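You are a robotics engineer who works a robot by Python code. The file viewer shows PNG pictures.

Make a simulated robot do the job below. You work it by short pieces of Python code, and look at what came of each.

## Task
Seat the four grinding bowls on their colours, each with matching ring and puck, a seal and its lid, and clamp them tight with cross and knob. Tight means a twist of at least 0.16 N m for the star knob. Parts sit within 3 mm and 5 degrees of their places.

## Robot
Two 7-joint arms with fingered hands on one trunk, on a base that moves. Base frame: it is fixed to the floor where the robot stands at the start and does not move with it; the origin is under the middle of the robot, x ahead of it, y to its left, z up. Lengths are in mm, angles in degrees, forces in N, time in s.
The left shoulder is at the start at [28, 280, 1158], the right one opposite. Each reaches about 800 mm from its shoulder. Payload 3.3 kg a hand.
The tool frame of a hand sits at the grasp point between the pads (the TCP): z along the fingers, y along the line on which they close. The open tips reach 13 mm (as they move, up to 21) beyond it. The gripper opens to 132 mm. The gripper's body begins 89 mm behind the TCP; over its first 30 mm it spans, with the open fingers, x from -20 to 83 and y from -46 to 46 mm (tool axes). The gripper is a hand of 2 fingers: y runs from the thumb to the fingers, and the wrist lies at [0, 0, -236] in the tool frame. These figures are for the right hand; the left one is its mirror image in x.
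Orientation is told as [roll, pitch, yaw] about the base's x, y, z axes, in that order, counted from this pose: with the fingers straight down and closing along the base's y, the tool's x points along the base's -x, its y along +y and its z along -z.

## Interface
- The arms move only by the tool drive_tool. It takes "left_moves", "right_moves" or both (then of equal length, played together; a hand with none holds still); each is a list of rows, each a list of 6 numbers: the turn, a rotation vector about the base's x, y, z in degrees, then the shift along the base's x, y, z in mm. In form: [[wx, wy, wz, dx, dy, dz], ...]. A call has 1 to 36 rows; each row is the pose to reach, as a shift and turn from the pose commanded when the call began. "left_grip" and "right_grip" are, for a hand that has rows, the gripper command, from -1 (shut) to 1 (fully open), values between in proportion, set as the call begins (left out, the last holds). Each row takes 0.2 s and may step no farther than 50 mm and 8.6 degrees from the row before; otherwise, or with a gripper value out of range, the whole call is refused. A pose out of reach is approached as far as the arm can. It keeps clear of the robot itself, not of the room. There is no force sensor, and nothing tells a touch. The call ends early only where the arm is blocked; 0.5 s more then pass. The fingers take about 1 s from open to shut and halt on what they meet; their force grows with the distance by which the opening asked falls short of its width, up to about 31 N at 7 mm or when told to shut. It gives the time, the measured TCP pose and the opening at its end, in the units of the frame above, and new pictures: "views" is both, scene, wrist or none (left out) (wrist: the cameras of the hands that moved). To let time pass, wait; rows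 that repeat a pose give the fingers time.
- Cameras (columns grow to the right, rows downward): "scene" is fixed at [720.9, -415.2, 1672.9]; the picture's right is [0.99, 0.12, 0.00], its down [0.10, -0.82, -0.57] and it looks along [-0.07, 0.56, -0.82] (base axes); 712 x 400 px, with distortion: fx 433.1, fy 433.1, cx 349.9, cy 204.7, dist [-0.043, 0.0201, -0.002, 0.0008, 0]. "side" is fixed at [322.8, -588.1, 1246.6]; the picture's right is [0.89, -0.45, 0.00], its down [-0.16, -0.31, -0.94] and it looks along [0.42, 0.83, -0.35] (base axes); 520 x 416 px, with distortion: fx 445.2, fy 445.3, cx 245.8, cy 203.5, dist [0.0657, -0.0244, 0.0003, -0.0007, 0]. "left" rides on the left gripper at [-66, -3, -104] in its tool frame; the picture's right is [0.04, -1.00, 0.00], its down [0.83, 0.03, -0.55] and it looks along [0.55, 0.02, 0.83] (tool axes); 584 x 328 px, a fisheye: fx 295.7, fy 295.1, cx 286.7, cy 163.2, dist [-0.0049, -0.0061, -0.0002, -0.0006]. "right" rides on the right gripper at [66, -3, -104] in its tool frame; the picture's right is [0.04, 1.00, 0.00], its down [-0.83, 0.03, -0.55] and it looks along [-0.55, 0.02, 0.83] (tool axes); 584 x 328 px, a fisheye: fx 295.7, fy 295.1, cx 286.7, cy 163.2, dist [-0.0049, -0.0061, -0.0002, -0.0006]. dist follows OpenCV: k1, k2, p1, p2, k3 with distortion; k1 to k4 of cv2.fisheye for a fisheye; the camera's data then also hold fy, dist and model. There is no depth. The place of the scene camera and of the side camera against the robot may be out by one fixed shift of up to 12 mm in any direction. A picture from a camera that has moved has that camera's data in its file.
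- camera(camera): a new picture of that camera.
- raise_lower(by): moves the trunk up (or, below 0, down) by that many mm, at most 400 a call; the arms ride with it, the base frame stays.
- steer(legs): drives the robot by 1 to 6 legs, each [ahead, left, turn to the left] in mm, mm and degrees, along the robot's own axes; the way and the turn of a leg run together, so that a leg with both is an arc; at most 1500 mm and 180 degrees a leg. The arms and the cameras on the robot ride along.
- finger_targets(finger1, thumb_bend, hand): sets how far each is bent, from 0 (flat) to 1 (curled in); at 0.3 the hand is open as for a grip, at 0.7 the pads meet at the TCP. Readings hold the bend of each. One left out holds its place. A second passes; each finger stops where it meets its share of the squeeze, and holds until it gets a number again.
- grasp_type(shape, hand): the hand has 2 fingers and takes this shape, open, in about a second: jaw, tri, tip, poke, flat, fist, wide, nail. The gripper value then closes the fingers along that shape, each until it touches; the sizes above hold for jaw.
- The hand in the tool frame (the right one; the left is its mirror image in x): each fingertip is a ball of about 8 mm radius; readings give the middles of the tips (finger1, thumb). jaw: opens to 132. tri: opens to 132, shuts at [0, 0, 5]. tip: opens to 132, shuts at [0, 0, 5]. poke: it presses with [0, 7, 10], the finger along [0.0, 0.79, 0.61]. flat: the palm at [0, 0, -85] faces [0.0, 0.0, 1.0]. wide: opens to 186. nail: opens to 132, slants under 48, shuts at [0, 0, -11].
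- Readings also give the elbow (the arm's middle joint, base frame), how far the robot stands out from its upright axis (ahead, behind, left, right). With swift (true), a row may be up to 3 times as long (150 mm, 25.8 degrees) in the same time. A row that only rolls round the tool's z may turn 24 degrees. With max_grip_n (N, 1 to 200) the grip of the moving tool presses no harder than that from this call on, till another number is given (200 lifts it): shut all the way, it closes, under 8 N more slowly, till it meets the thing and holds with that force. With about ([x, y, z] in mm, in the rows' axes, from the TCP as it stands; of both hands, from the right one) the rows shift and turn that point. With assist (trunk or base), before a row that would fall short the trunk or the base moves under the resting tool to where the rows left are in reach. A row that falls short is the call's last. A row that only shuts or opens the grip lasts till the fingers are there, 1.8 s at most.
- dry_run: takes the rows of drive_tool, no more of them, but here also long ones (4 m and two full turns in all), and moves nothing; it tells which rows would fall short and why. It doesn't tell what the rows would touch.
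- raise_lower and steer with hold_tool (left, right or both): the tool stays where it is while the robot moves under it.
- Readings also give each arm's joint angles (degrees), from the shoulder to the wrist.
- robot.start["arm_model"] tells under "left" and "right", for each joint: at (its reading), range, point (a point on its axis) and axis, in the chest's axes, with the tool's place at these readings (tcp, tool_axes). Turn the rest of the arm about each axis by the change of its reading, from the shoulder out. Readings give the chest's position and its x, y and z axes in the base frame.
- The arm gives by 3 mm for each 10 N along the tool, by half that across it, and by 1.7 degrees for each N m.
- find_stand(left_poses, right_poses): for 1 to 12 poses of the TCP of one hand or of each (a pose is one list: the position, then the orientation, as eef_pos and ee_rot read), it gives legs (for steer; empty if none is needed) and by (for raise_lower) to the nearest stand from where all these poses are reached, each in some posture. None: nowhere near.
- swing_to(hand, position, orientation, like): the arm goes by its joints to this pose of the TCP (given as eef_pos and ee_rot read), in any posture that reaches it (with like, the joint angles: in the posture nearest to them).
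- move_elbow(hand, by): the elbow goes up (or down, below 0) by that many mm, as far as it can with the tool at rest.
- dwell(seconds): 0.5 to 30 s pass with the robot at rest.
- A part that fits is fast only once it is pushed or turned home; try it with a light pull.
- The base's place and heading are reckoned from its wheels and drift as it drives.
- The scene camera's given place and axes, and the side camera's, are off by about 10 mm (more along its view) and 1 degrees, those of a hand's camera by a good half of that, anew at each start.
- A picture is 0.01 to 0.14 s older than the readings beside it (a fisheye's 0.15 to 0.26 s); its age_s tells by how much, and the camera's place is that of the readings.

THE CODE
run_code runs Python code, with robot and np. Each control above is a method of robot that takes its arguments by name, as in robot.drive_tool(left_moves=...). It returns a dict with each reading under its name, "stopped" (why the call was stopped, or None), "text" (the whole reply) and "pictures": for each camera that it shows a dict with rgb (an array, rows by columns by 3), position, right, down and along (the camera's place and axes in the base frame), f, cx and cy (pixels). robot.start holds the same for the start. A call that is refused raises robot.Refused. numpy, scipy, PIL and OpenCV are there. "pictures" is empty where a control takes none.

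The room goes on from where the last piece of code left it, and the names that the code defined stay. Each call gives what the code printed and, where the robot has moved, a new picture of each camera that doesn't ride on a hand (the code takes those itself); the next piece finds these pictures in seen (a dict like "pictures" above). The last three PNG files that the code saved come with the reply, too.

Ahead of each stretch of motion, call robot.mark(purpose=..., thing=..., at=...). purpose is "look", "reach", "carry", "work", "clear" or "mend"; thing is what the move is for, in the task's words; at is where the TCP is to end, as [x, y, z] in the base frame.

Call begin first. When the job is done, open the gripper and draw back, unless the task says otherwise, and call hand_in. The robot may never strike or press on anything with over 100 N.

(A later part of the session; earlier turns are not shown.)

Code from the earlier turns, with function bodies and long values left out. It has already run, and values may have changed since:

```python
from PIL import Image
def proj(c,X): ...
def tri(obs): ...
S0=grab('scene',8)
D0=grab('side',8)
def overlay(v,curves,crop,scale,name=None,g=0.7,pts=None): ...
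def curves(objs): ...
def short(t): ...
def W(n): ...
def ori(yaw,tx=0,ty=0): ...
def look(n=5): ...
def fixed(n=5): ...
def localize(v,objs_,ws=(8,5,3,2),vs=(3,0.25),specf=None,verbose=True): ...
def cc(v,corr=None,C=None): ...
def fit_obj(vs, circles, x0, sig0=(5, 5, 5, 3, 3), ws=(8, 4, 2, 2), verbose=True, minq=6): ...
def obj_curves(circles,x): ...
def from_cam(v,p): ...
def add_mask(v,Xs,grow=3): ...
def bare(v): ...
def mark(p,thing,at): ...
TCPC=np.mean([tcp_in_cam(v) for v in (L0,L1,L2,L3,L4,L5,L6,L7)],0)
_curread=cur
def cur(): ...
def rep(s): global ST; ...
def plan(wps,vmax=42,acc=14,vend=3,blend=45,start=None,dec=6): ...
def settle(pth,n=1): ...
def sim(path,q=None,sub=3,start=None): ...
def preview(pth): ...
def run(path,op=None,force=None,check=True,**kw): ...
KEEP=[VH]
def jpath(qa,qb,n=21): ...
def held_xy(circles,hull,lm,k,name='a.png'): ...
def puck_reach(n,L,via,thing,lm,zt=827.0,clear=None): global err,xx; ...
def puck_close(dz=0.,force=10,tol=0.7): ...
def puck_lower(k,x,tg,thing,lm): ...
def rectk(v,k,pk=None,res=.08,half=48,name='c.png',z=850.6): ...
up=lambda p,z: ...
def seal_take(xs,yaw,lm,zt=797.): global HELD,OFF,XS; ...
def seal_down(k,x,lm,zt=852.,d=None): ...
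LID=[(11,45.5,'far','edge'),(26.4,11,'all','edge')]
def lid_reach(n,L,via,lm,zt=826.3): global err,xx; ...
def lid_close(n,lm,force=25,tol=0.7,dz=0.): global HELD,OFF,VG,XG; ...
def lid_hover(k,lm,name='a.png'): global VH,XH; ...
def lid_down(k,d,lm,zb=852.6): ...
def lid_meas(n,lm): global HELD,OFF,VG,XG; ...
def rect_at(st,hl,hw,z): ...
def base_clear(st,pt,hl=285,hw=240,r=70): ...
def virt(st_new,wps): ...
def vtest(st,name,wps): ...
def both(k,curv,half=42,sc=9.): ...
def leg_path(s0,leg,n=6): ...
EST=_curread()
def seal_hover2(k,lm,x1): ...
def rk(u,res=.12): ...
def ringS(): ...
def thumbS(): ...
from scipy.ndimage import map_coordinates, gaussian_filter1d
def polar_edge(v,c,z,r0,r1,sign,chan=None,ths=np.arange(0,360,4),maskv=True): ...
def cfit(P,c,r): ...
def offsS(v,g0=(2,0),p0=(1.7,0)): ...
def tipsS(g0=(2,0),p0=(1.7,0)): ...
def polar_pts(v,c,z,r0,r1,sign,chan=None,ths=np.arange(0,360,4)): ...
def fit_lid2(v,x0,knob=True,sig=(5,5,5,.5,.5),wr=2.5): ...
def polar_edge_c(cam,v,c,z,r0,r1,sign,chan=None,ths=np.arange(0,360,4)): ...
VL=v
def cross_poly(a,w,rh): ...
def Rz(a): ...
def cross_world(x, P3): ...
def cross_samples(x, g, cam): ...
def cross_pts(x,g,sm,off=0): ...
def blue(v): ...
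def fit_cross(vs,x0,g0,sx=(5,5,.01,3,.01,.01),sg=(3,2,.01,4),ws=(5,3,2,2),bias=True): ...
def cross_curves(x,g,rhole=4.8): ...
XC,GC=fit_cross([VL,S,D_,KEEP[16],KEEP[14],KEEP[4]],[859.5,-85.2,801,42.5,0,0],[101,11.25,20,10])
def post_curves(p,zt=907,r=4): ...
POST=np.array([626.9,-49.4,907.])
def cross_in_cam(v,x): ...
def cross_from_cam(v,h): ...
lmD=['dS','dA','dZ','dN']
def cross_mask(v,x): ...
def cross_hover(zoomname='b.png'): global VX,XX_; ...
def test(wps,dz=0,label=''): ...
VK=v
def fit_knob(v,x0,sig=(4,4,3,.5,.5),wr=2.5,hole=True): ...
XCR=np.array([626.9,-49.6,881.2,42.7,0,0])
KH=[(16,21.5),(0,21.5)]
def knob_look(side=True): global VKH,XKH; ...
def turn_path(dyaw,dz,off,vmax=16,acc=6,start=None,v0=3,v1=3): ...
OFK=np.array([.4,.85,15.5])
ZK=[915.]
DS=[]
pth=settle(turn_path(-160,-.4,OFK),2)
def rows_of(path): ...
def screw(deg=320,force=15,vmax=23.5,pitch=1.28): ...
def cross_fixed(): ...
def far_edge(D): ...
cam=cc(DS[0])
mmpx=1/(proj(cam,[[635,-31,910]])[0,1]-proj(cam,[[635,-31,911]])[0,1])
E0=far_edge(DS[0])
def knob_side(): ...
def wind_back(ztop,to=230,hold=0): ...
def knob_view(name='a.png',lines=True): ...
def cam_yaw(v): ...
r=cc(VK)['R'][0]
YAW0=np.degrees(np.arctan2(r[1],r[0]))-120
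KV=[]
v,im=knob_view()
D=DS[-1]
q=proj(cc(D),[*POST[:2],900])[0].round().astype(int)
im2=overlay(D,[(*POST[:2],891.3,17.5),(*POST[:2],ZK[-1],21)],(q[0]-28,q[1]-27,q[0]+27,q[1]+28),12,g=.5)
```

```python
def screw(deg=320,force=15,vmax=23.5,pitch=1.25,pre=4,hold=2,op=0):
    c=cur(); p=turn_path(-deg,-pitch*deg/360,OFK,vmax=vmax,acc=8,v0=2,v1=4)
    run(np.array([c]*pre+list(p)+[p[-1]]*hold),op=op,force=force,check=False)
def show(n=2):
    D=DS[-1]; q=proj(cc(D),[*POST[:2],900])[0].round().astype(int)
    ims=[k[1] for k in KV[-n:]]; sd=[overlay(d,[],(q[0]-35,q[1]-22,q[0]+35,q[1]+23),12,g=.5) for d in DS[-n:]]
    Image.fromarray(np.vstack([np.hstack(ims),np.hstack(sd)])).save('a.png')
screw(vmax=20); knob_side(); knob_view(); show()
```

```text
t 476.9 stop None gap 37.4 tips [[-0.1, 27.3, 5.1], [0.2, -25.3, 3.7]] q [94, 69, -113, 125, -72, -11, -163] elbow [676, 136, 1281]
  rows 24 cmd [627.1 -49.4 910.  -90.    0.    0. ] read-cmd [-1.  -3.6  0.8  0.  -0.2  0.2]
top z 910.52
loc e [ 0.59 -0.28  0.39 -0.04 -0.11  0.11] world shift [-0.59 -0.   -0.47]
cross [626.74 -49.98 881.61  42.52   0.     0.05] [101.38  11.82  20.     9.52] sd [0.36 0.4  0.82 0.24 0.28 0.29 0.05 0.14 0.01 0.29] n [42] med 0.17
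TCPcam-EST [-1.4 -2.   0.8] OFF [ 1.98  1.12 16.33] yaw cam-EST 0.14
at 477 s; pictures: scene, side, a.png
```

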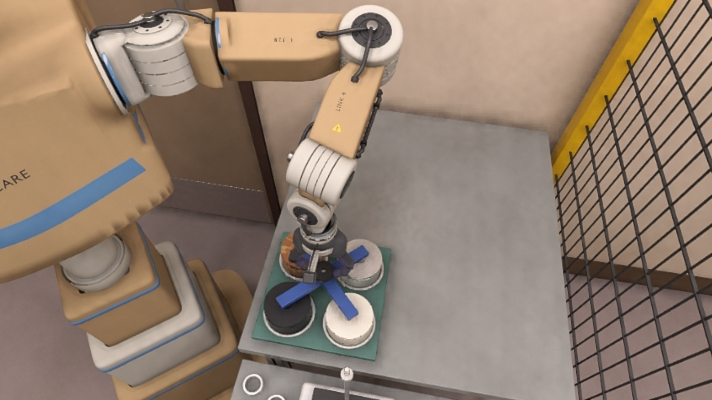

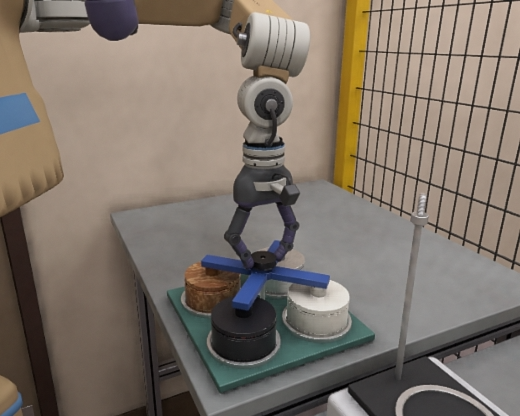

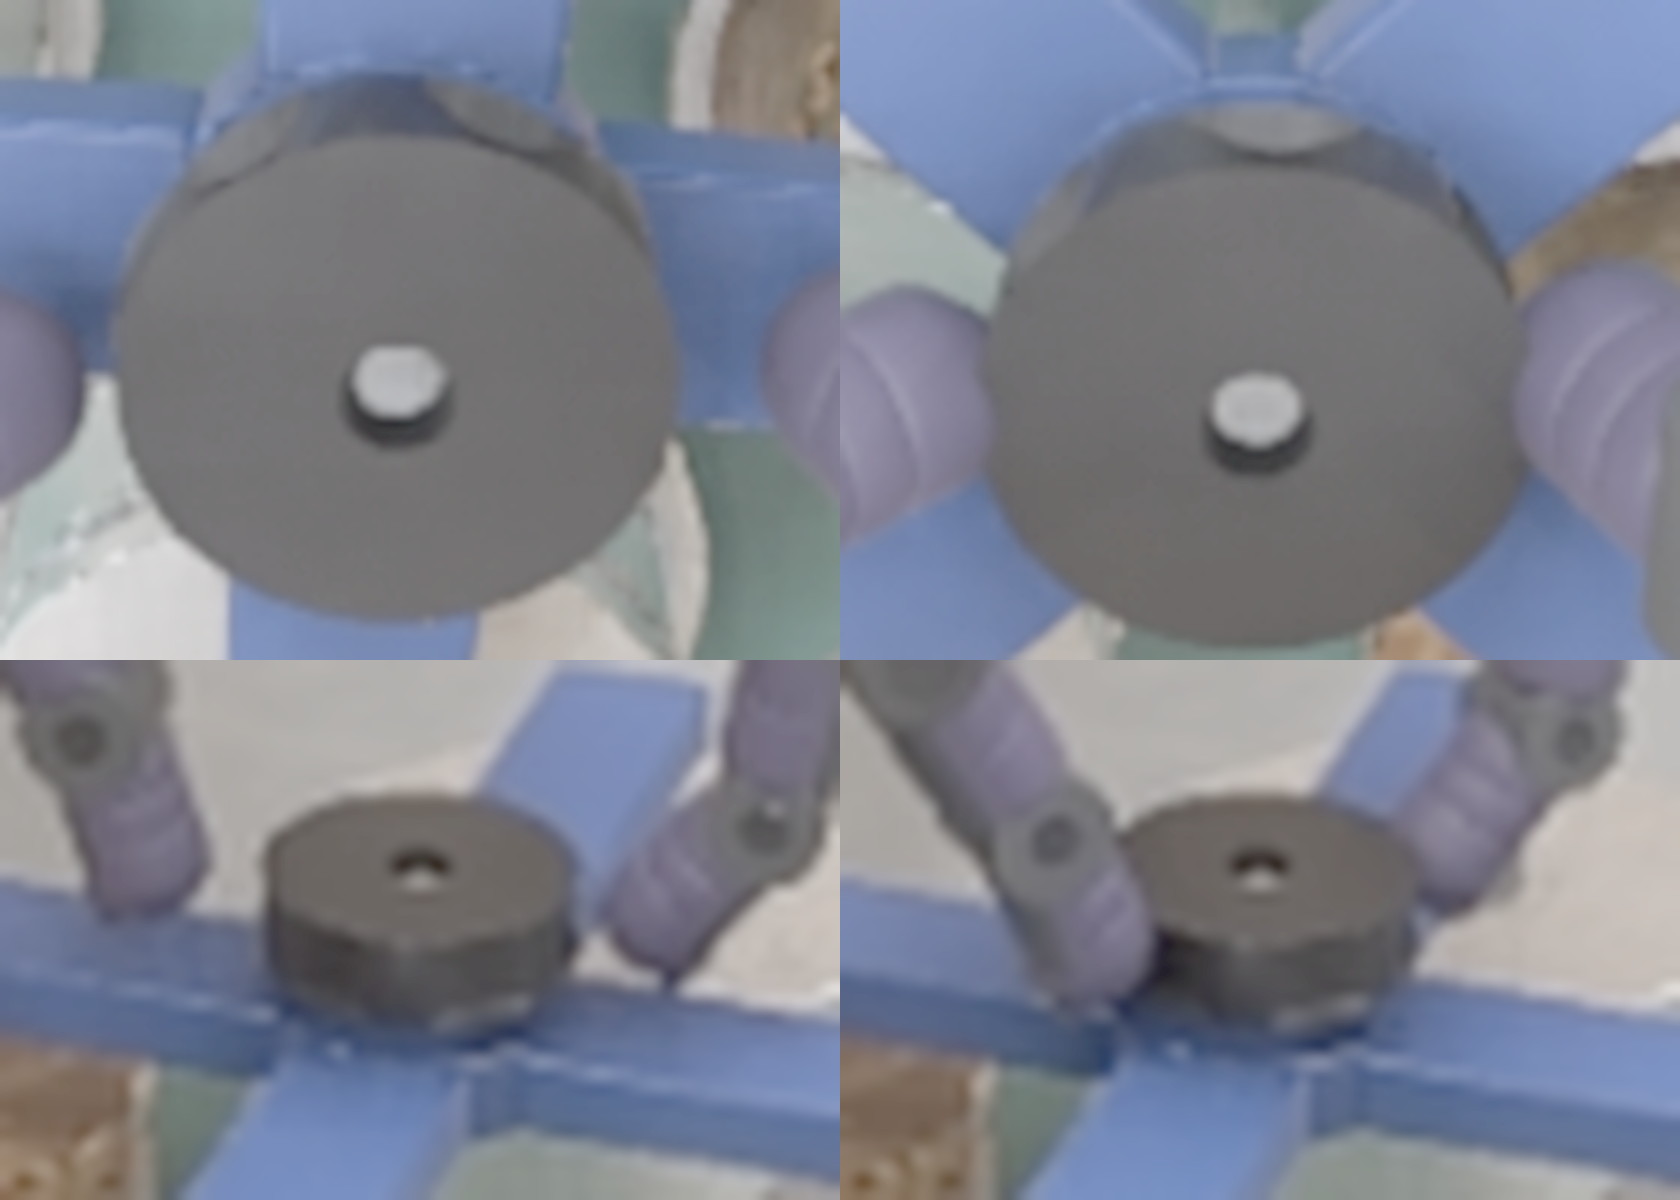

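```python
wind_back(910.6,to=-45)
screw(deg=45,force=31,vmax=8,pre=5,hold=2); knob_side(); knob_view(); show()
```

```text
t 479.0 stop None gap 51.5 tips [[0.7, 33.6, 5.1], [-0.1, -34.0, 5.3]] q [93, 69, -112, 125, -73, -10, -118] elbow [676, 139, 1278]
  rows 5 cmd [627.7 -49.8 910.6 -45.    0.    0. ] read-cmd [-1.  -0.9  0.8 -0.3 -0.   0.4]
t 482.7 stop None gap 36.7 tips [[0.2, 24.1, 3.4], [-0.1, -22.9, 3.1]] q [94, 68, -115, 125, -72, -11, -163] elbow [676, 139, 1284]
  rows 14 cmd [627.1 -49.4 910.4 -90.    0.    0. ] read-cmd [-1.6  9.1  0.   0.   0.8 -0. ]
top z 910.51
loc e [-0.11 -0.15 -0.34 -0.01 -0.05  0.18] world shift [ 0.1  -0.32  0.2 ]
cross [626.17 -49.63 881.05  42.53   0.     0.01] [101.38  11.84  20.     9.52] sd [0.68 0.78 1.52 0.42 0.29 0.3  0.05 0.16 0.01 0.3 ] n [26] med 0.09
TCPcam-EST [-2.1 10.2 -0.7] OFF [-10.22   1.87  15.24] yaw cam-EST 0.21
at 483 s; pictures: scene, side, a.png
```

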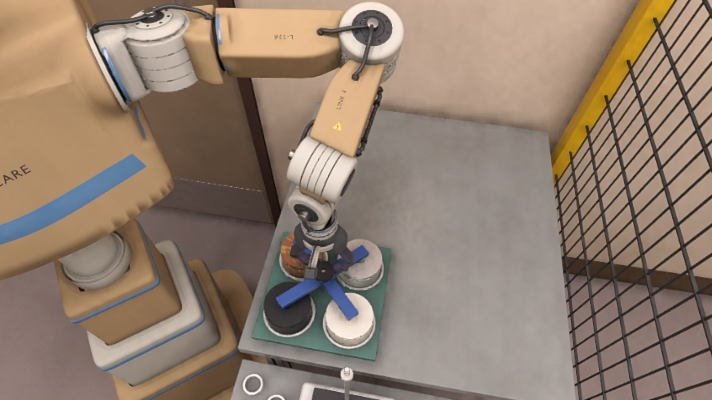

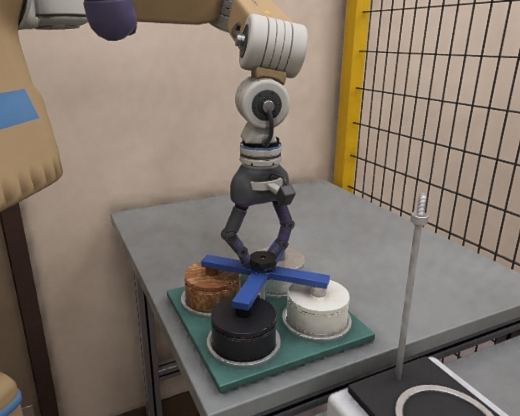

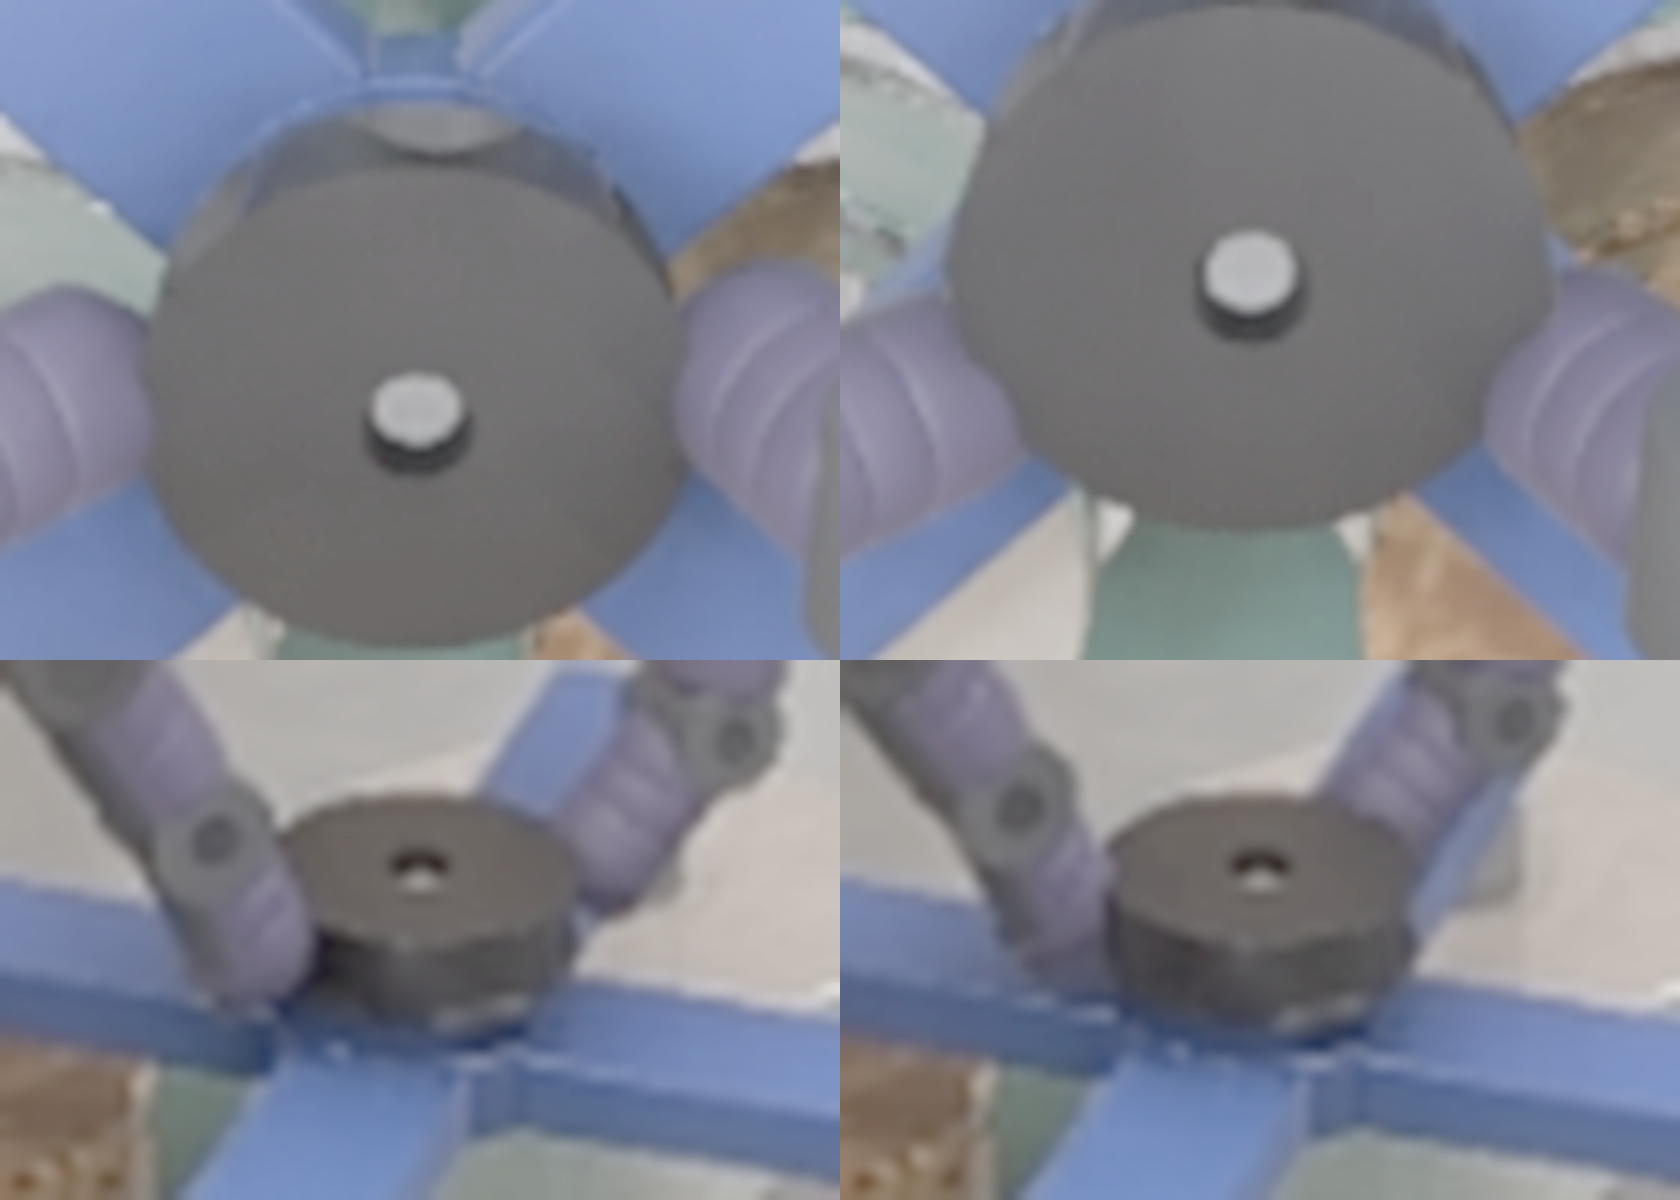

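```python
def hole_px(v,X,rad=7):
    cam=cc(v); c=proj(cam,X)[0]; g=v['rgb'].astype(float).mean(2); pm=v['f']/np.linalg.norm(cam['position']-X); r=rad*pm; ys,xs=np.mgrid[-r:r:.2,-r:r:.2]; m=xs**2+ys**2<r*r
    for it in range(4):
        p=map_coordinates(g,[c[1]+ys,c[0]+xs],order=1); bg=np.median(p[m&(xs**2+ys**2>.6*r*r)]); lo=np.percentile(p[m],2); w=np.clip((bg-p)/(bg-lo)-.15,0,.5)*m
        c=c+[(w*xs).sum()/w.sum(),(w*ys).sum()/w.sum()]
    return c
X=np.array([545.6,148.8,817]); obs=[(cc(u),hole_px(u,X)) for u in (VL,KEEP[0],KEEP[1],KEEP[16],KEEP[17],KEEP[14],VK,VX)]
print('knob hole on table',tri(obs))
obs=[(cc(u),hole_px(u,X,9)) for u in (S0,D0)]; print('fixed',tri(obs))
ims=[]
for u,Xk in ((D0,X),(DS[-3],np.r_[POST[:2],910.5])):
    q=proj(cc(u),Xk-[0,0,8])[0].round().astype(int); h=18 if u is D0 else 22
    cv=[(*Xk[:2],Xk[2],21),(*Xk[:2],Xk[2]-16,19.5)]+([] if u is D0 else [(*Xk[:2],891.3,20)])
    for cvv in ([],cv): ims.append(np.array(Image.fromarray(overlay(u,cvv,(q[0]-h,q[1]-h,q[0]+h,q[1]+h),16,g=.5)).resize((640,640))))
Image.fromarray(np.vstack([np.hstack(ims[:2]),np.hstack(ims[2:])])).save('a.png')
```

```text
knob hole on table (array([545.31679685, 147.96010168, 816.18858349]), [array([ 0.3, -0.3]), array([-0.2, -0.2]), array([-0.6, -0.4]), array([-0.,  0.]), array([-0.5,  0.8]), array([ 0.2, -0.2]), array([-1.3,  0.7]), array([ 0.8, -0.8])])
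fixed (array([545.8476096 , 148.34603962, 817.51120311]), [array([0.1, 0.1]), array([-0.1, -0.1])])
at 483 s; pictures: a.png
```

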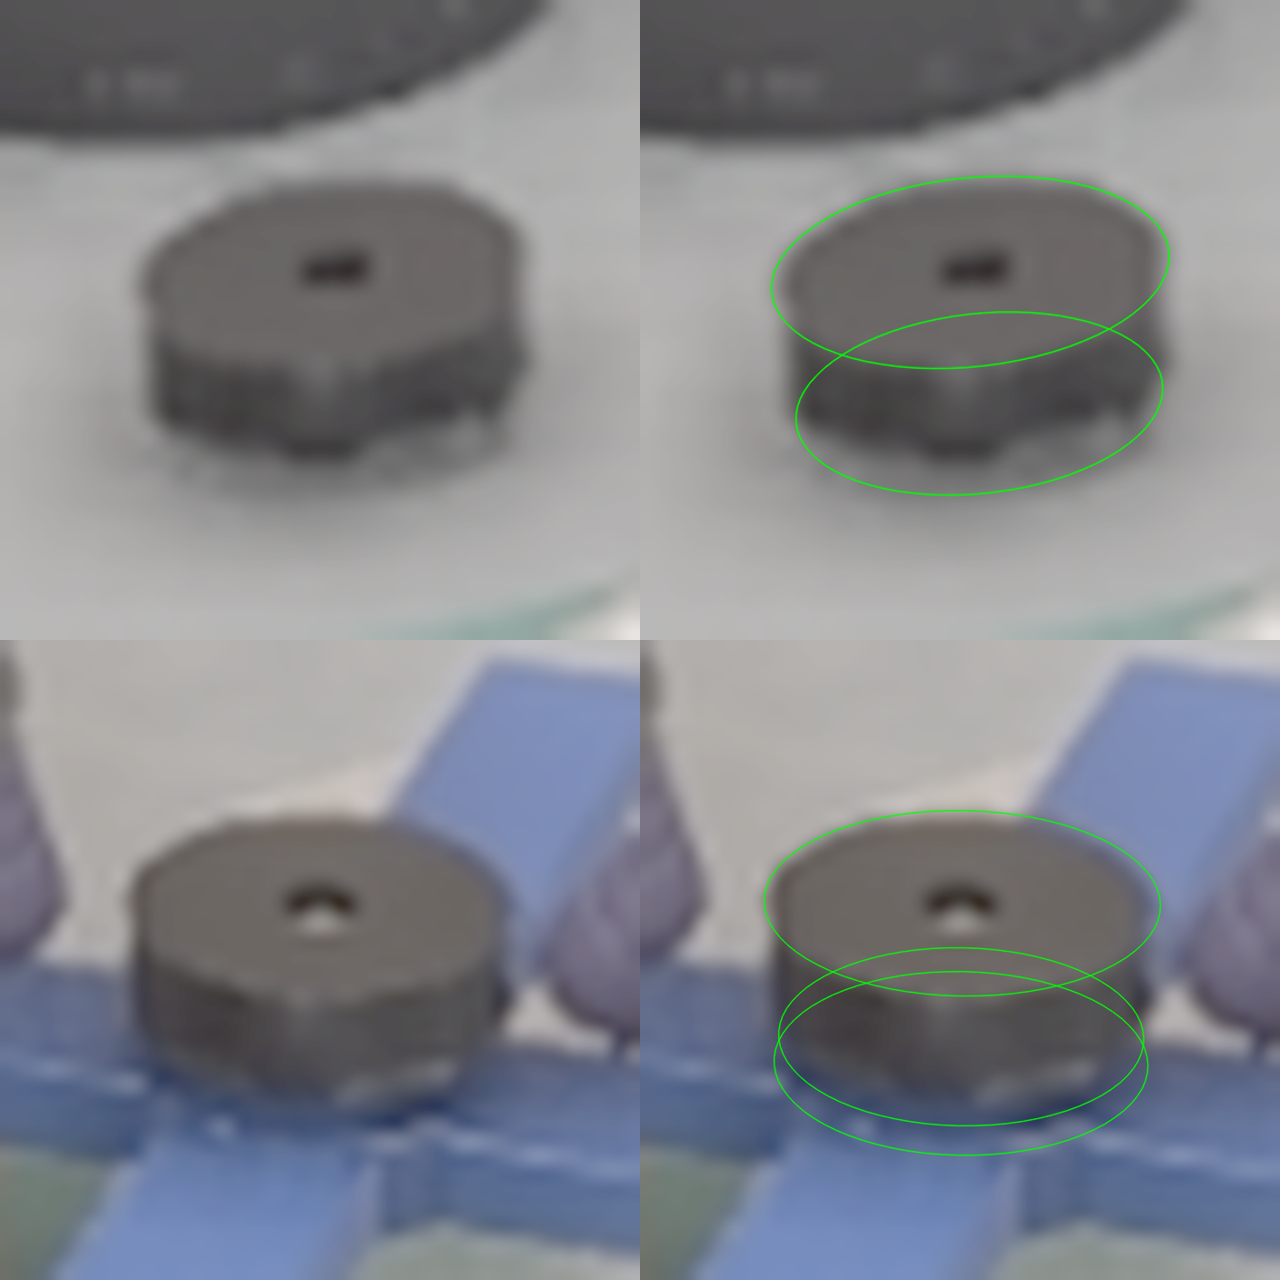

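```python
c=cur(); e=c.copy(); e[2]=975
mark('clear','star knob',e)
run(np.array([c]*3+list(settle(plan([e],start=c,vmax=22,acc=7,vend=5),2))),op=70,check=True)
knob_side()
v=look(10); cross_mask(v,XCR); add_mask(v,obj_curves(KH,np.r_[POST[:2],894.5,0,0]),grow=4); localize(v,lmD,ws=(6,4,2,2),vs=(3,.3)); VF=v; S,D_=fixed(12)
xc,_=fit_cross([bare(v),S,D_],XCR,GC,sx=(2,2,2,2,1,1),sg=(.05,.2,.01,.3),ws=(4,3,2))
for k in 'SZAN':
    xl=fit_obj([v,S,D_],LID[:1],np.r_[W('B'+k),853.6,0,0],sig0=(3,3,2,1,1),ws=(4,3,2,2)); print(k,'lid-bowl',(xl[:2]-W('B'+k)).round(2))
overlay(v,curves(lmD),(0,0,584,328),2.7,'a.png')
q=proj(cc(D_),[*POST[:2],900])[0].round().astype(int)
Image.fromarray(np.hstack([overlay(d,[],(q[0]-30,q[1]-22,q[0]+30,q[1]+23),12,g=.5) for d in (DS[-4],DS[-1])])).save('b.png')
```

```text
t 485.8 stop None gap 69.4 tips [[-0.3, 43.0, 4.9], [0.1, -43.9, 3.8]] q [113, 70, -119, 132, -79, 0, -158] elbow [670, 148, 1320]
  rows 11 cmd [627.1 -49.4 975.  -90.    0.    0. ] read-cmd [-1.9  0.4  0.5 -0.1 -0.2  0.1]
top z 910.51
loc e [ 0.18  0.32  0.82  0.02  0.01 -0.01] world shift [-0.15  0.73 -0.51]
cross [626.78 -49.84 881.82  42.61   0.04  -0.14] [101.38  11.73  20.     9.58] sd [0.16 0.26 0.41 0.14 0.28 0.41 0.05 0.11 0.01 0.27] n [68, 92, 104] med 0.19
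obj [691.51  10.62 853.95  -0.02   0.06] sd [0.55 0.9  0.98 0.95 0.92] n [17, 18, 11] med 0.12
S lid-bowl [0.81 1.22]
obj [ 686.79 -113.67  853.52   -0.09   -0.04] sd [0.45 0.41 0.88 0.95 0.92] n [18, 20, 17] med 0.14
Z lid-bowl [ 0.29 -0.47]
obj [569.2   17.05 853.71  -0.03   0.02] sd [0.63 1.14 1.29 0.95 0.96] n [15, 12, 10] med 0.17
A lid-bowl [1.2  1.85]
obj [ 562.91 -107.24  853.59    0.05    0.05] sd [0.41 0.45 0.67 0.94 0.91] n [18, 18, 18] med 0.1
N lid-bowl [0.21 1.76]
at 486 s; pictures: scene, side, a.png, b.png
```

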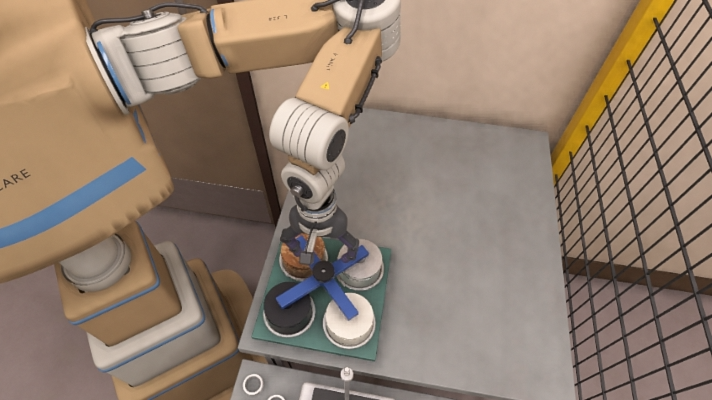

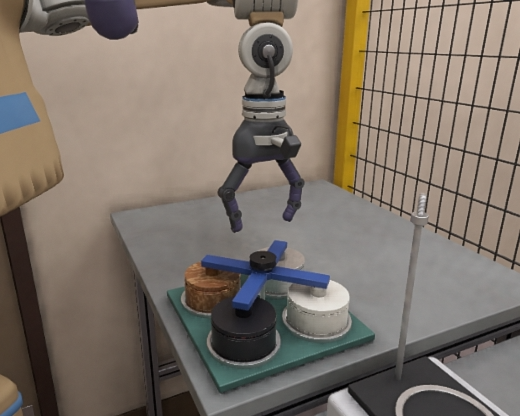

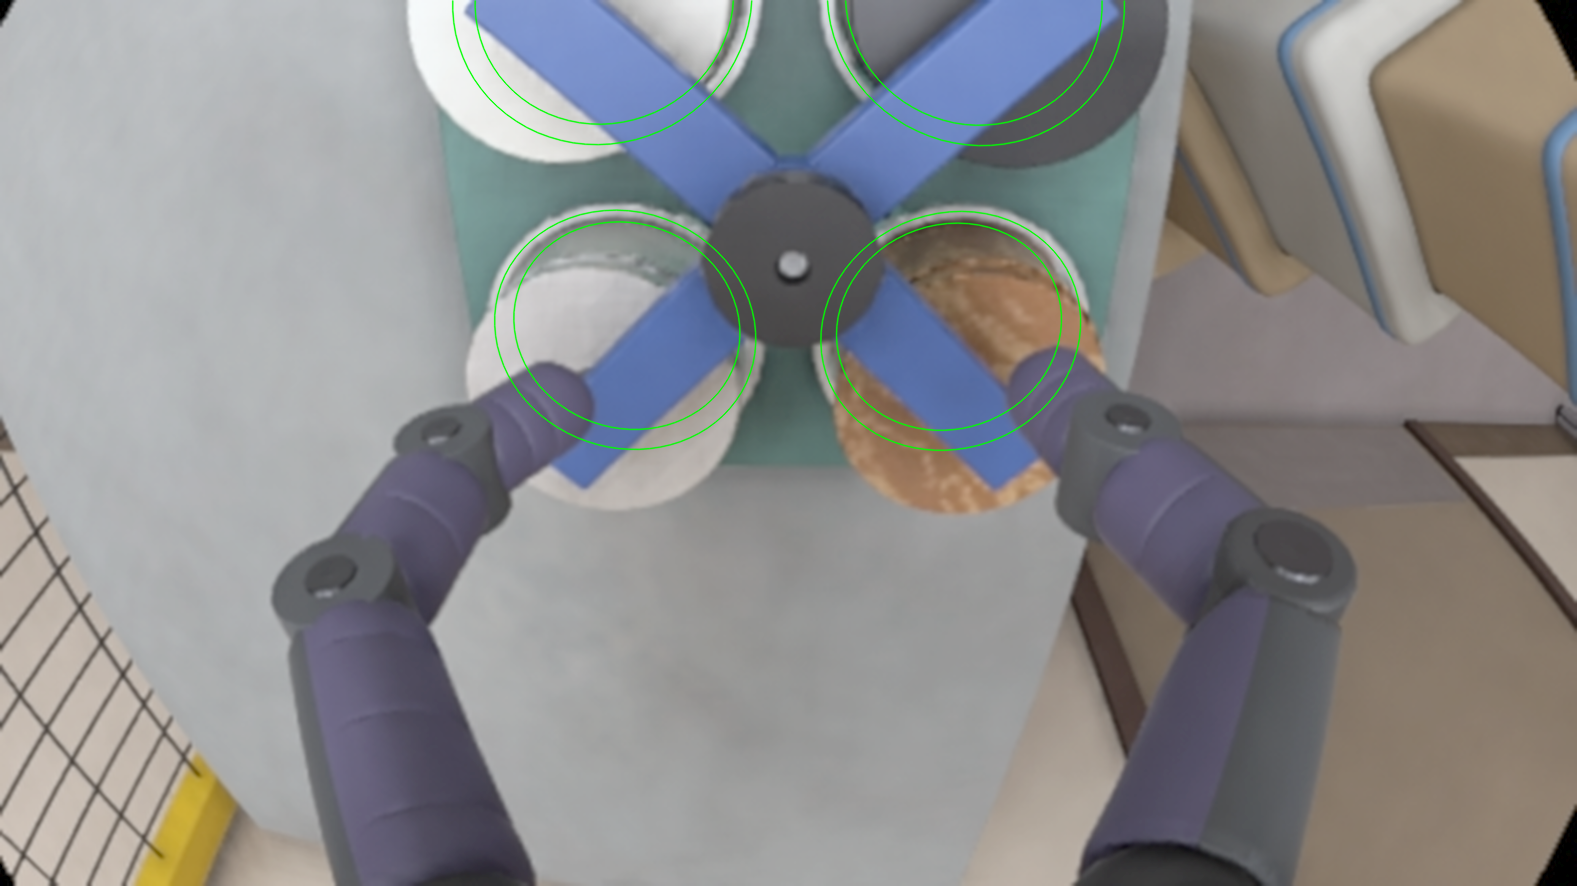

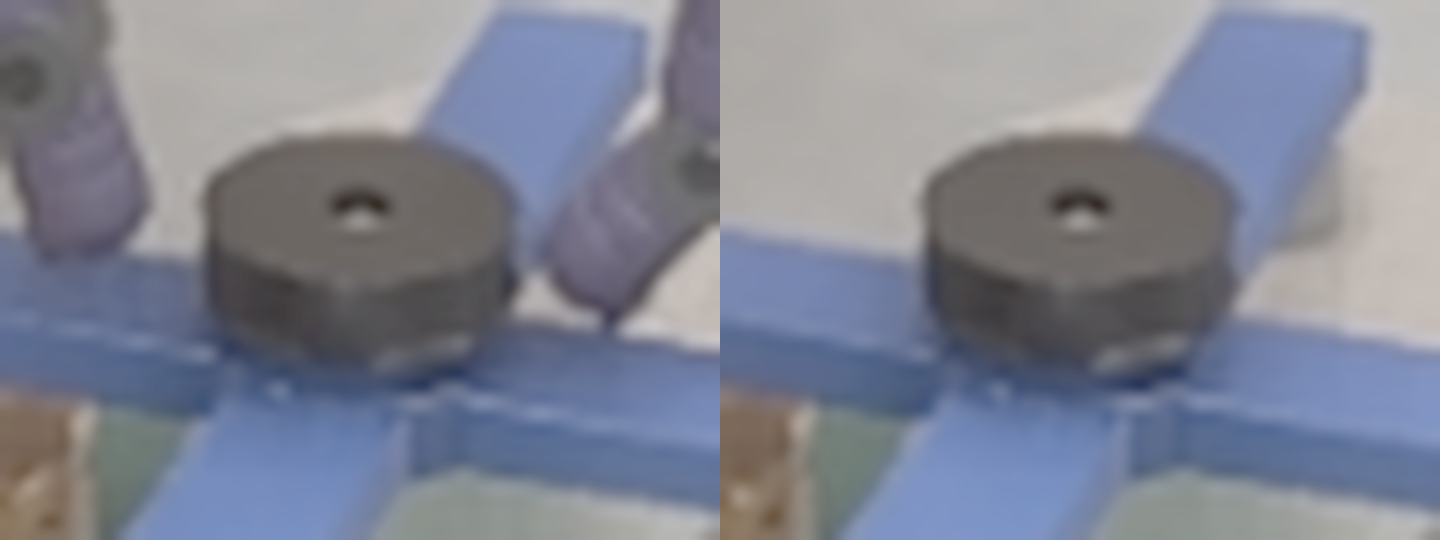

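```python
c=cur(); t=np.r_[690,150,1010,-25,0,0]
mark('clear','star knob',t)
pth=plan([np.r_[640,-15,1000,-75,0,0],t],vmax=35,acc=10,blend=30); o=preview(pth); run(pth,op=110)
S,D_=fixed(12); knob_side(); cross_fixed()
ims=[]
for u in(S,D_):
    q=proj(cc(u),[627,-49,855])[0].round().astype(int); h=78 if u is S else 108; ims.append(np.array(Image.fromarray(overlay(u,[],(q[0]-h,q[1]-h,q[0]+h,q[1]+h),5)).resize((780,780))))
Image.fromarray(np.hstack(ims)).save('a.png')
Image.fromarray(np.vstack([np.hstack([S0['rgb'],S['rgb']])])).save('b.png')
```

```text
elbow y max 270.0 end q [-65, 81, 55, 107, -84, -6, -144] elbow [ 609.  270. 1262.] err 107.3 | row 5, 6, 7, 8, 9, 10, 11, 12, 13 j3, 5  16.0/4.0
Traceback (most recent call last):
  File "code213", line 3, in <module>
    pth=plan([np.r_[640,-15,1000,-75,0,0],t],vmax=35,acc=10,blend=30); o=preview(pth); run(pth,op=110)
                                                                                       ~~~^^^^^^^^^^^^
  File "code67", line 6, in run
    return _run2(path,op,force,check,**kw)
  File "code29", line 21, in run
    if 'would fall short' in t: raise RuntimeError('dry: '+t[:400]+str(np.round(path).tolist()))
                                ^^^^^^^^^^^^^^^^^^^^^^^^^^^^^^^^^^^^^^^^^^^^^^^^^^^^^^^^^^^^^^^^
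RuntimeError: dry: left hand would fall short: row 5, 6, 7, 8, 9, 10, 11, 12, 13 (row 5: joint 3, 5 at its end (1 is at the shoulder); short by 16.0 mm and 4.0 degrees; another posture of the arm reaches the last pose; with assist the robot looks for a place from which the rows are in reach)
left fingertips at the last pose, as now bent (base frame): [[706.0, 194.0, 1005.0], [670.0, 115.0, 1006.0]][[629.0, -46.0, 978.0, -88.0, 0.0, 0.0], [632.0, -37.0, 984.0, -85.0, 0.0, 0.0], [637.0, -24.0, 993.0, -79.0, 0.0, 0.0], [643.0, -3.0, 1000.0, -72.0, 0.0, 0.0], [651.0, 21.0, 1002.0, -64.0, 0.0, 0.0], [658.0, 45.0, 1004.0, -57.0, 0.0, 0.0], [666.0, 70.0, 1005.0, -49.0, 0.0, 0.0], [673.0, 93.0, 1007.0, -42.0, 0.0, 0.0], [679.0, 113.0, 1008.0, -36.0, 0.0, 0.0], [683.0, 128.0, 1009.0, -32.0, 0.0, 0.0], [687.0, 139.0, 1009.0, -28.0, 0.0, 0.0], [689.0, 147.0, 1010.0, -26.0, 0.0, 0.0], [690.0, 150.0, 1010.0, -25.0, 0.0, 0.0]]
at 486 s; pictures: scene, side
```

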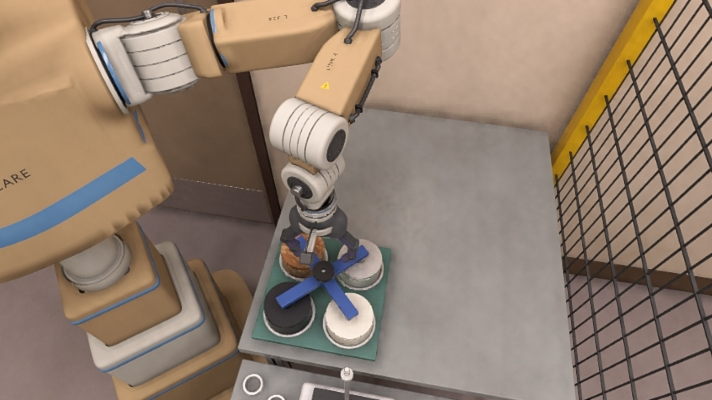

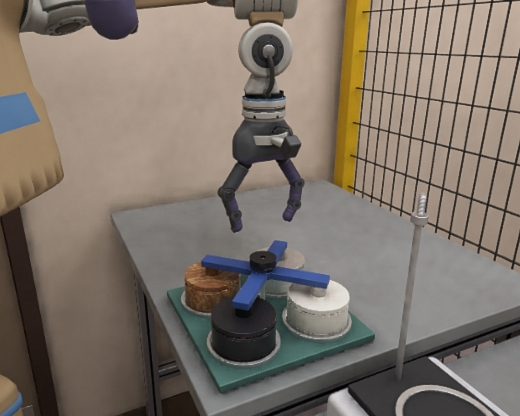

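```python
for t in (np.r_[720,160,975,-25,0,-8],np.r_[730,150,965,-25,0,-10],np.r_[740,130,960,-30,0,-12]):
    pth=plan([t],vmax=35,acc=10); txt=robot.dry_run(left_moves=rows_of(pth))['text']; print(t,short(txt))
    if 'would fall short' not in txt: break
o=preview(pth); mark('clear','star knob',t); run(pth,op=110)
S,D_=fixed(12); knob_side(); cross_fixed()
ims=[]
for u in(S,D_):
    q=proj(cc(u),[627,-49,855])[0].round().astype(int); h=78 if u is S else 108; ims.append(np.array(Image.fromarray(overlay(u,[],(q[0]-h,q[1]-h,q[0]+h,q[1]+h),5)).resize((780,780))))
Image.fromarray(np.hstack(ims)).save('a.png')
Image.fromarray(np.vstack([np.hstack([S0['rgb'],S['rgb']])]).astype(np.uint8)).save('b.png')
```

```text
[720 160 975 -25   0  -8] row 5, 6, 7, 8, 9, 10, 11, 12, 13 j3, 5  17.0/4.0
[730 150 965 -25   0 -10] row 5, 6, 7, 8, 9, 10, 11, 12, 13 j3, 5  10.0/3.0
[740 130 960 -30   0 -12] row 5, 6, 7, 8, 9, 10, 11, 12 j3, 5  11.0/3.0
elbow y max 279.0 end q [31, 113, -61, 122, -52, -8, -143] elbow [ 585.  279. 1372.] err 9.2 | row 5, 6, 7, 8, 9, 10, 11, 12 j3, 5  11.0/3.0
Traceback (most recent call last):
  File "code214", line 4, in <module>
    o=preview(pth); mark('clear','star knob',t); run(pth,op=110)
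                                                 ~~~^^^^^^^^^^^^
  File "code67", line 6, in run
    return _run2(path,op,force,check,**kw)
  File "code29", line 21, in run
    if 'would fall short' in t: raise RuntimeError('dry: '+t[:400]+str(np.round(path).tolist()))
                                ^^^^^^^^^^^^^^^^^^^^^^^^^^^^^^^^^^^^^^^^^^^^^^^^^^^^^^^^^^^^^^^^
RuntimeError: dry: left hand would fall short: row 5, 6, 7, 8, 9, 10, 11, 12 (row 5: joint 3, 5 at its end (1 is at the shoulder); short by 11.0 mm and 3.0 degrees; another posture of the arm reaches the last pose; with assist the robot looks for a place from which the rows are in reach)
left fingertips at the last pose, as now bent (base frame): [[760.0, 173.0, 960.0], [718.0, 97.0, 952.0]][[630.0, -44.0, 975.0, -88.0, 0.0, -0.0], [638.0, -33.0, 974.0, -84.0, 0.0, -1.0], [649.0, -15.0, 972.0, -78.0, 0.0, -2.0], [663.0, 8.0, 970.0, -71.0, 0.0, -4.0], [678.0, 31.0, 968.0, -63.0, 0.0, -5.0], [692.0, 54.0, 966.0, -56.0, 0.0, -7.0], [706.0, 76.0, 965.0, -48.0, 0.0, -8.0], [717.0, 94.0, 963.0, -42.0, 0.0, -10.0], [727.0, 109.0, 962.0, -37.0, 0.0, -11.0], [734.0, 120.0, 961.0, -33.0, 0.0, -11.0], [738.0, 127.0, 960.0, -31.0, 0.0, -12.0], [740.0, 130.0, 960.0, -30.0, 0.0, -12.0]]
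at 486 s; pictures: scene, side
```

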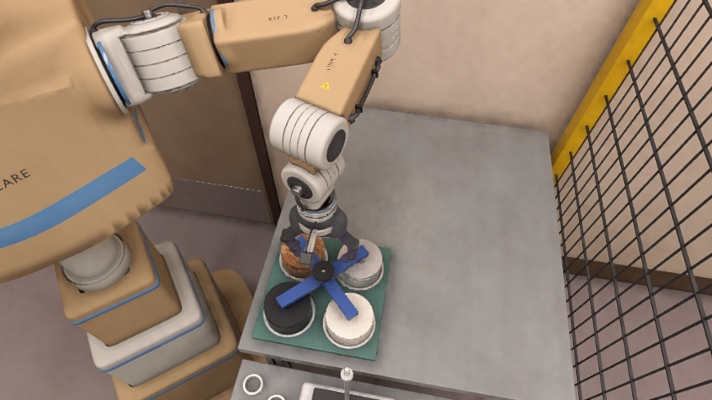

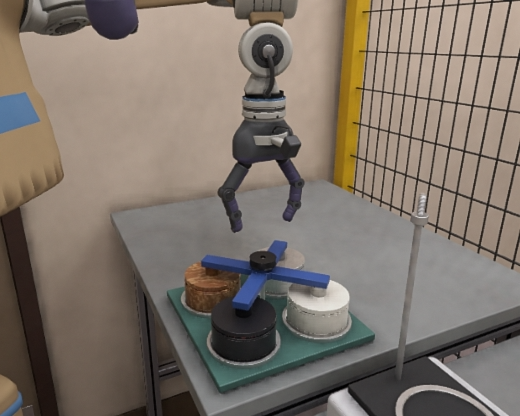

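```python
good=None
for t in (np.r_[720,110,990,-45,-20,0],np.r_[720,110,990,-45,20,0],np.r_[720,110,990,-45,0,20],np.r_[720,110,985,-45,-18,15],np.r_[720,110,985,-45,18,15],np.r_[760,-40,985,-70,0,0]):
    pth=plan([t],vmax=35,acc=10); txt=robot.dry_run(left_moves=rows_of(pth))['text']; o=sim(pth); print(t,short(txt),o[-1,:7].round(),o[-1,7:10].round())
    if good is None and 'would fall short' not in txt: good=t
print(good)
```

```text
[720 110 990 -45 -20   0] ok [  53.  118.  -77.  112.  -49.   21. -172.] [ 546.  315. 1360.]
[720 110 990 -45  20   0] row 6, 7, 8, 9, 10, 11 j3, 5  17.0/4.0 [ 122.   69. -145.  102.  -84.    4. -145.] [ 668.  153. 1329.]
[720 110 990 -45   0  20] row 5, 6, 7, 8, 9, 10, 11 j3, 5  10.0/2.0 [ 124.   77. -144.   83.  -84.   23. -170.] [ 658.  191. 1311.]
[720 110 985 -45 -18  15] row 5 j7  9.0/2.0 [  15.  113.  -53.   95.  -46.   42. -172.] [ 602.  257. 1378.]
[720 110 985 -45  18  15] row 6, 7, 8, 9, 10, 11 j3, 5  8.0/2.0 [ 119.   67. -147.   86.  -83.   19. -162.] [ 671.  143. 1327.]
[760 -40 985 -70   0   0] ok [ 122.   67. -133.   97.  -75.   10. -172.] [ 669.  145. 1338.]
[720 110 990 -45 -20   0]
at 486 s; pictures: scene, side
```

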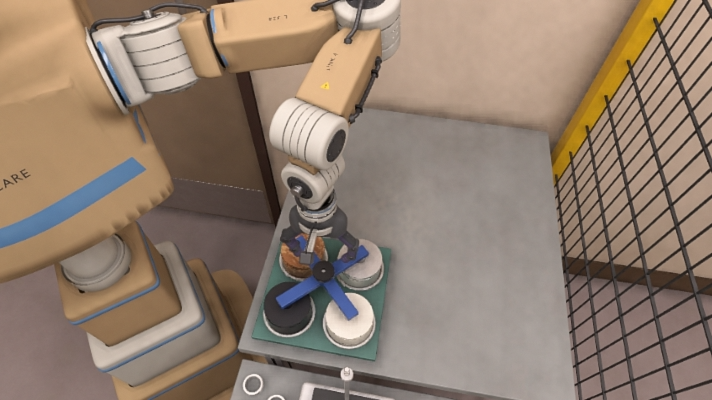

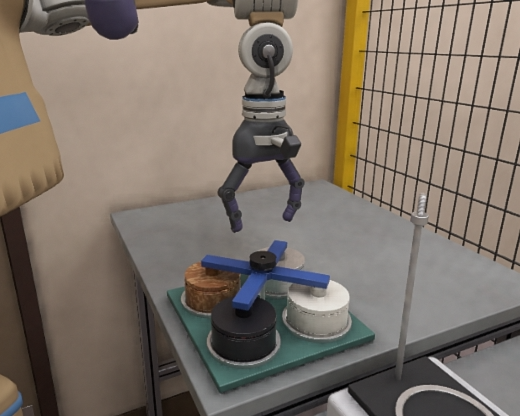

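```python
t=np.r_[720,110,990,-20,-20,0]; pth=plan([t],vmax=35,acc=10)
if 'would fall short' in robot.dry_run(left_moves=rows_of(pth))['text']: t=good; pth=plan([t],vmax=35,acc=10)
o=preview(pth); mark('clear','star knob',t); run(pth,op=110)
S,D_=fixed(12); knob_side(); cross_fixed()
ims=[]
for u in(S,D_):
    q=proj(cc(u),[627,-49,855])[0].round().astype(int); h=78 if u is S else 108; ims.append(np.array(Image.fromarray(overlay(u,[],(q[0]-h,q[1]-h,q[0]+h,q[1]+h),5)).resize((780,780))))
Image.fromarray(np.hstack(ims)).save('a.png')
Image.fromarray(np.hstack([S0['rgb'],S['rgb']]).astype(np.uint8)).save('b.png')
```

```text
elbow y max 328.0 end q [96, 116, -93, 108, -79, 12, -154] elbow [ 542.  328. 1274.] err 0.0 | ok
t 487.4 stop None gap 107.3 tips [[0.7, 62.9, 5.2], [0.5, -63.2, 4.1]] q [117, 90, -116, 131, -84, 0, -156] elbow [635, 237, 1288]
  rows 14 cmd [720. 110. 990. -20. -20.   0.] read-cmd [ -66.6 -110.4   -9.9  -48.9   14.     0.4]
top z 910.52
cross [627.   -49.87 881.86  42.7    0.01   0.02] [101.38  11.86  20.     9.59] sd [0.31 0.47 0.48 0.22 0.22 0.26 0.05 0.16 0.01 0.27] n [112, 104] med 0.17
at 487 s; pictures: scene, side, a.png, b.png
```

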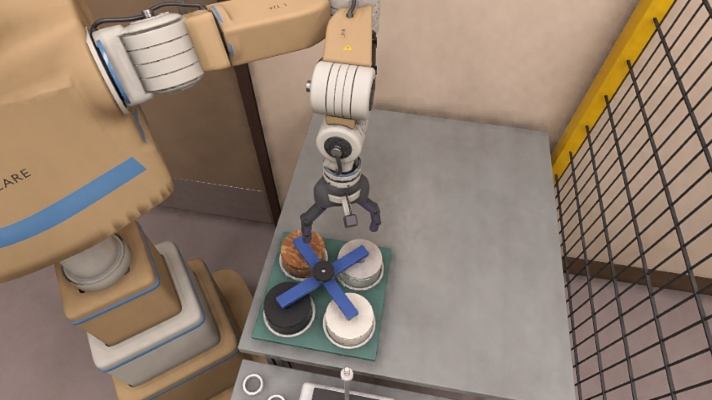

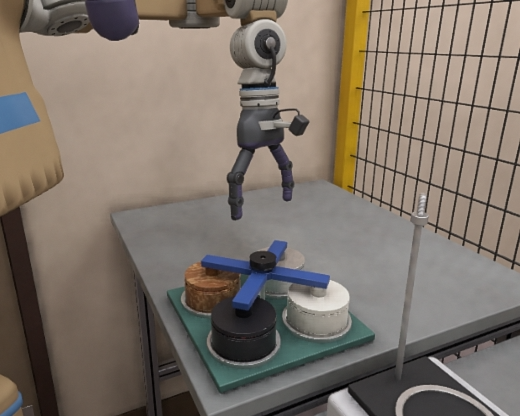

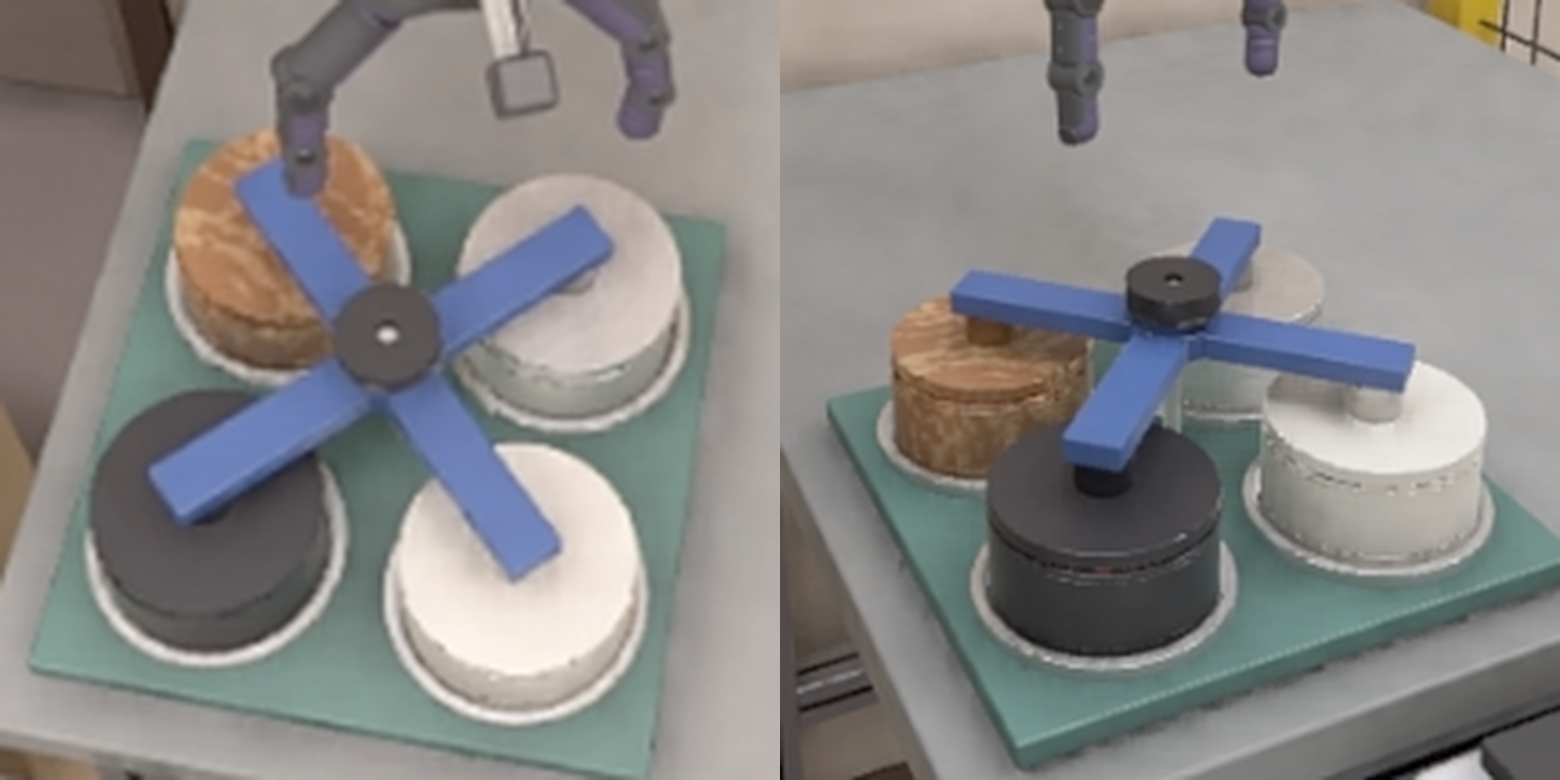

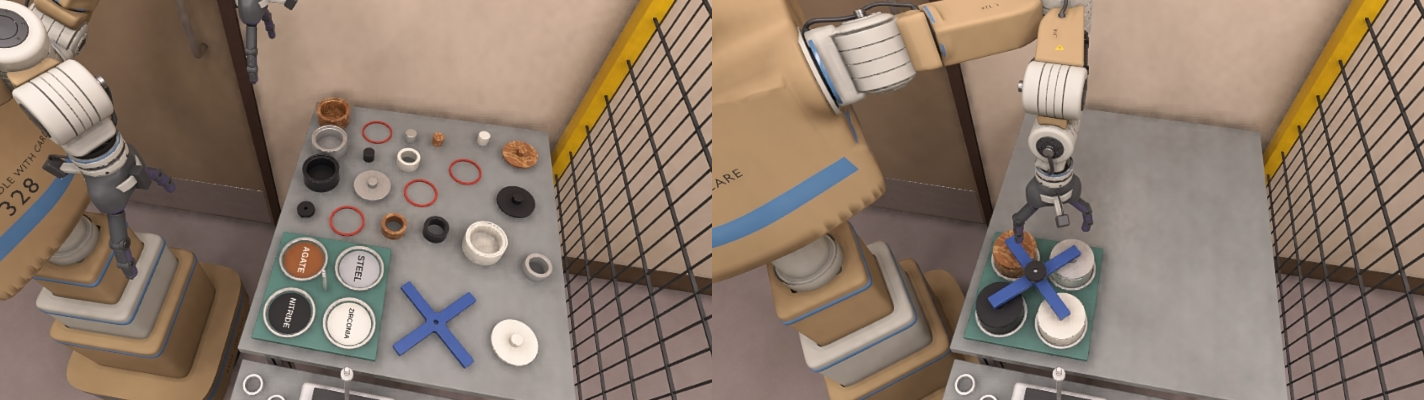

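```python
EST=_curread(); mark('clear','star knob',up(EST,EST[2]+90))
s=robot.raise_lower(by=90); rep(s); EST=_curread(); print(EST.round(1),s['stopped'])
knob_side(); cross_fixed();
```

```text
t 489.1 stop None gap 107.3 tips [[0.7, 62.9, 5.2], [0.5, -63.2, 4.1]] q [118, 90, -118, 131, -84, 0, -156] elbow [635, 235, 1375]
[ 655.3   -2.2 1069.3  -69.    -5.9    0.4] None
top z 910.52
cross [627.01 -49.9  881.87  42.72   0.03   0.01] [101.38  11.86  20.     9.59] sd [0.3  0.46 0.47 0.21 0.22 0.26 0.05 0.16 0.01 0.27] n [112, 104] med 0.14
at 489 s; pictures: scene, side
```

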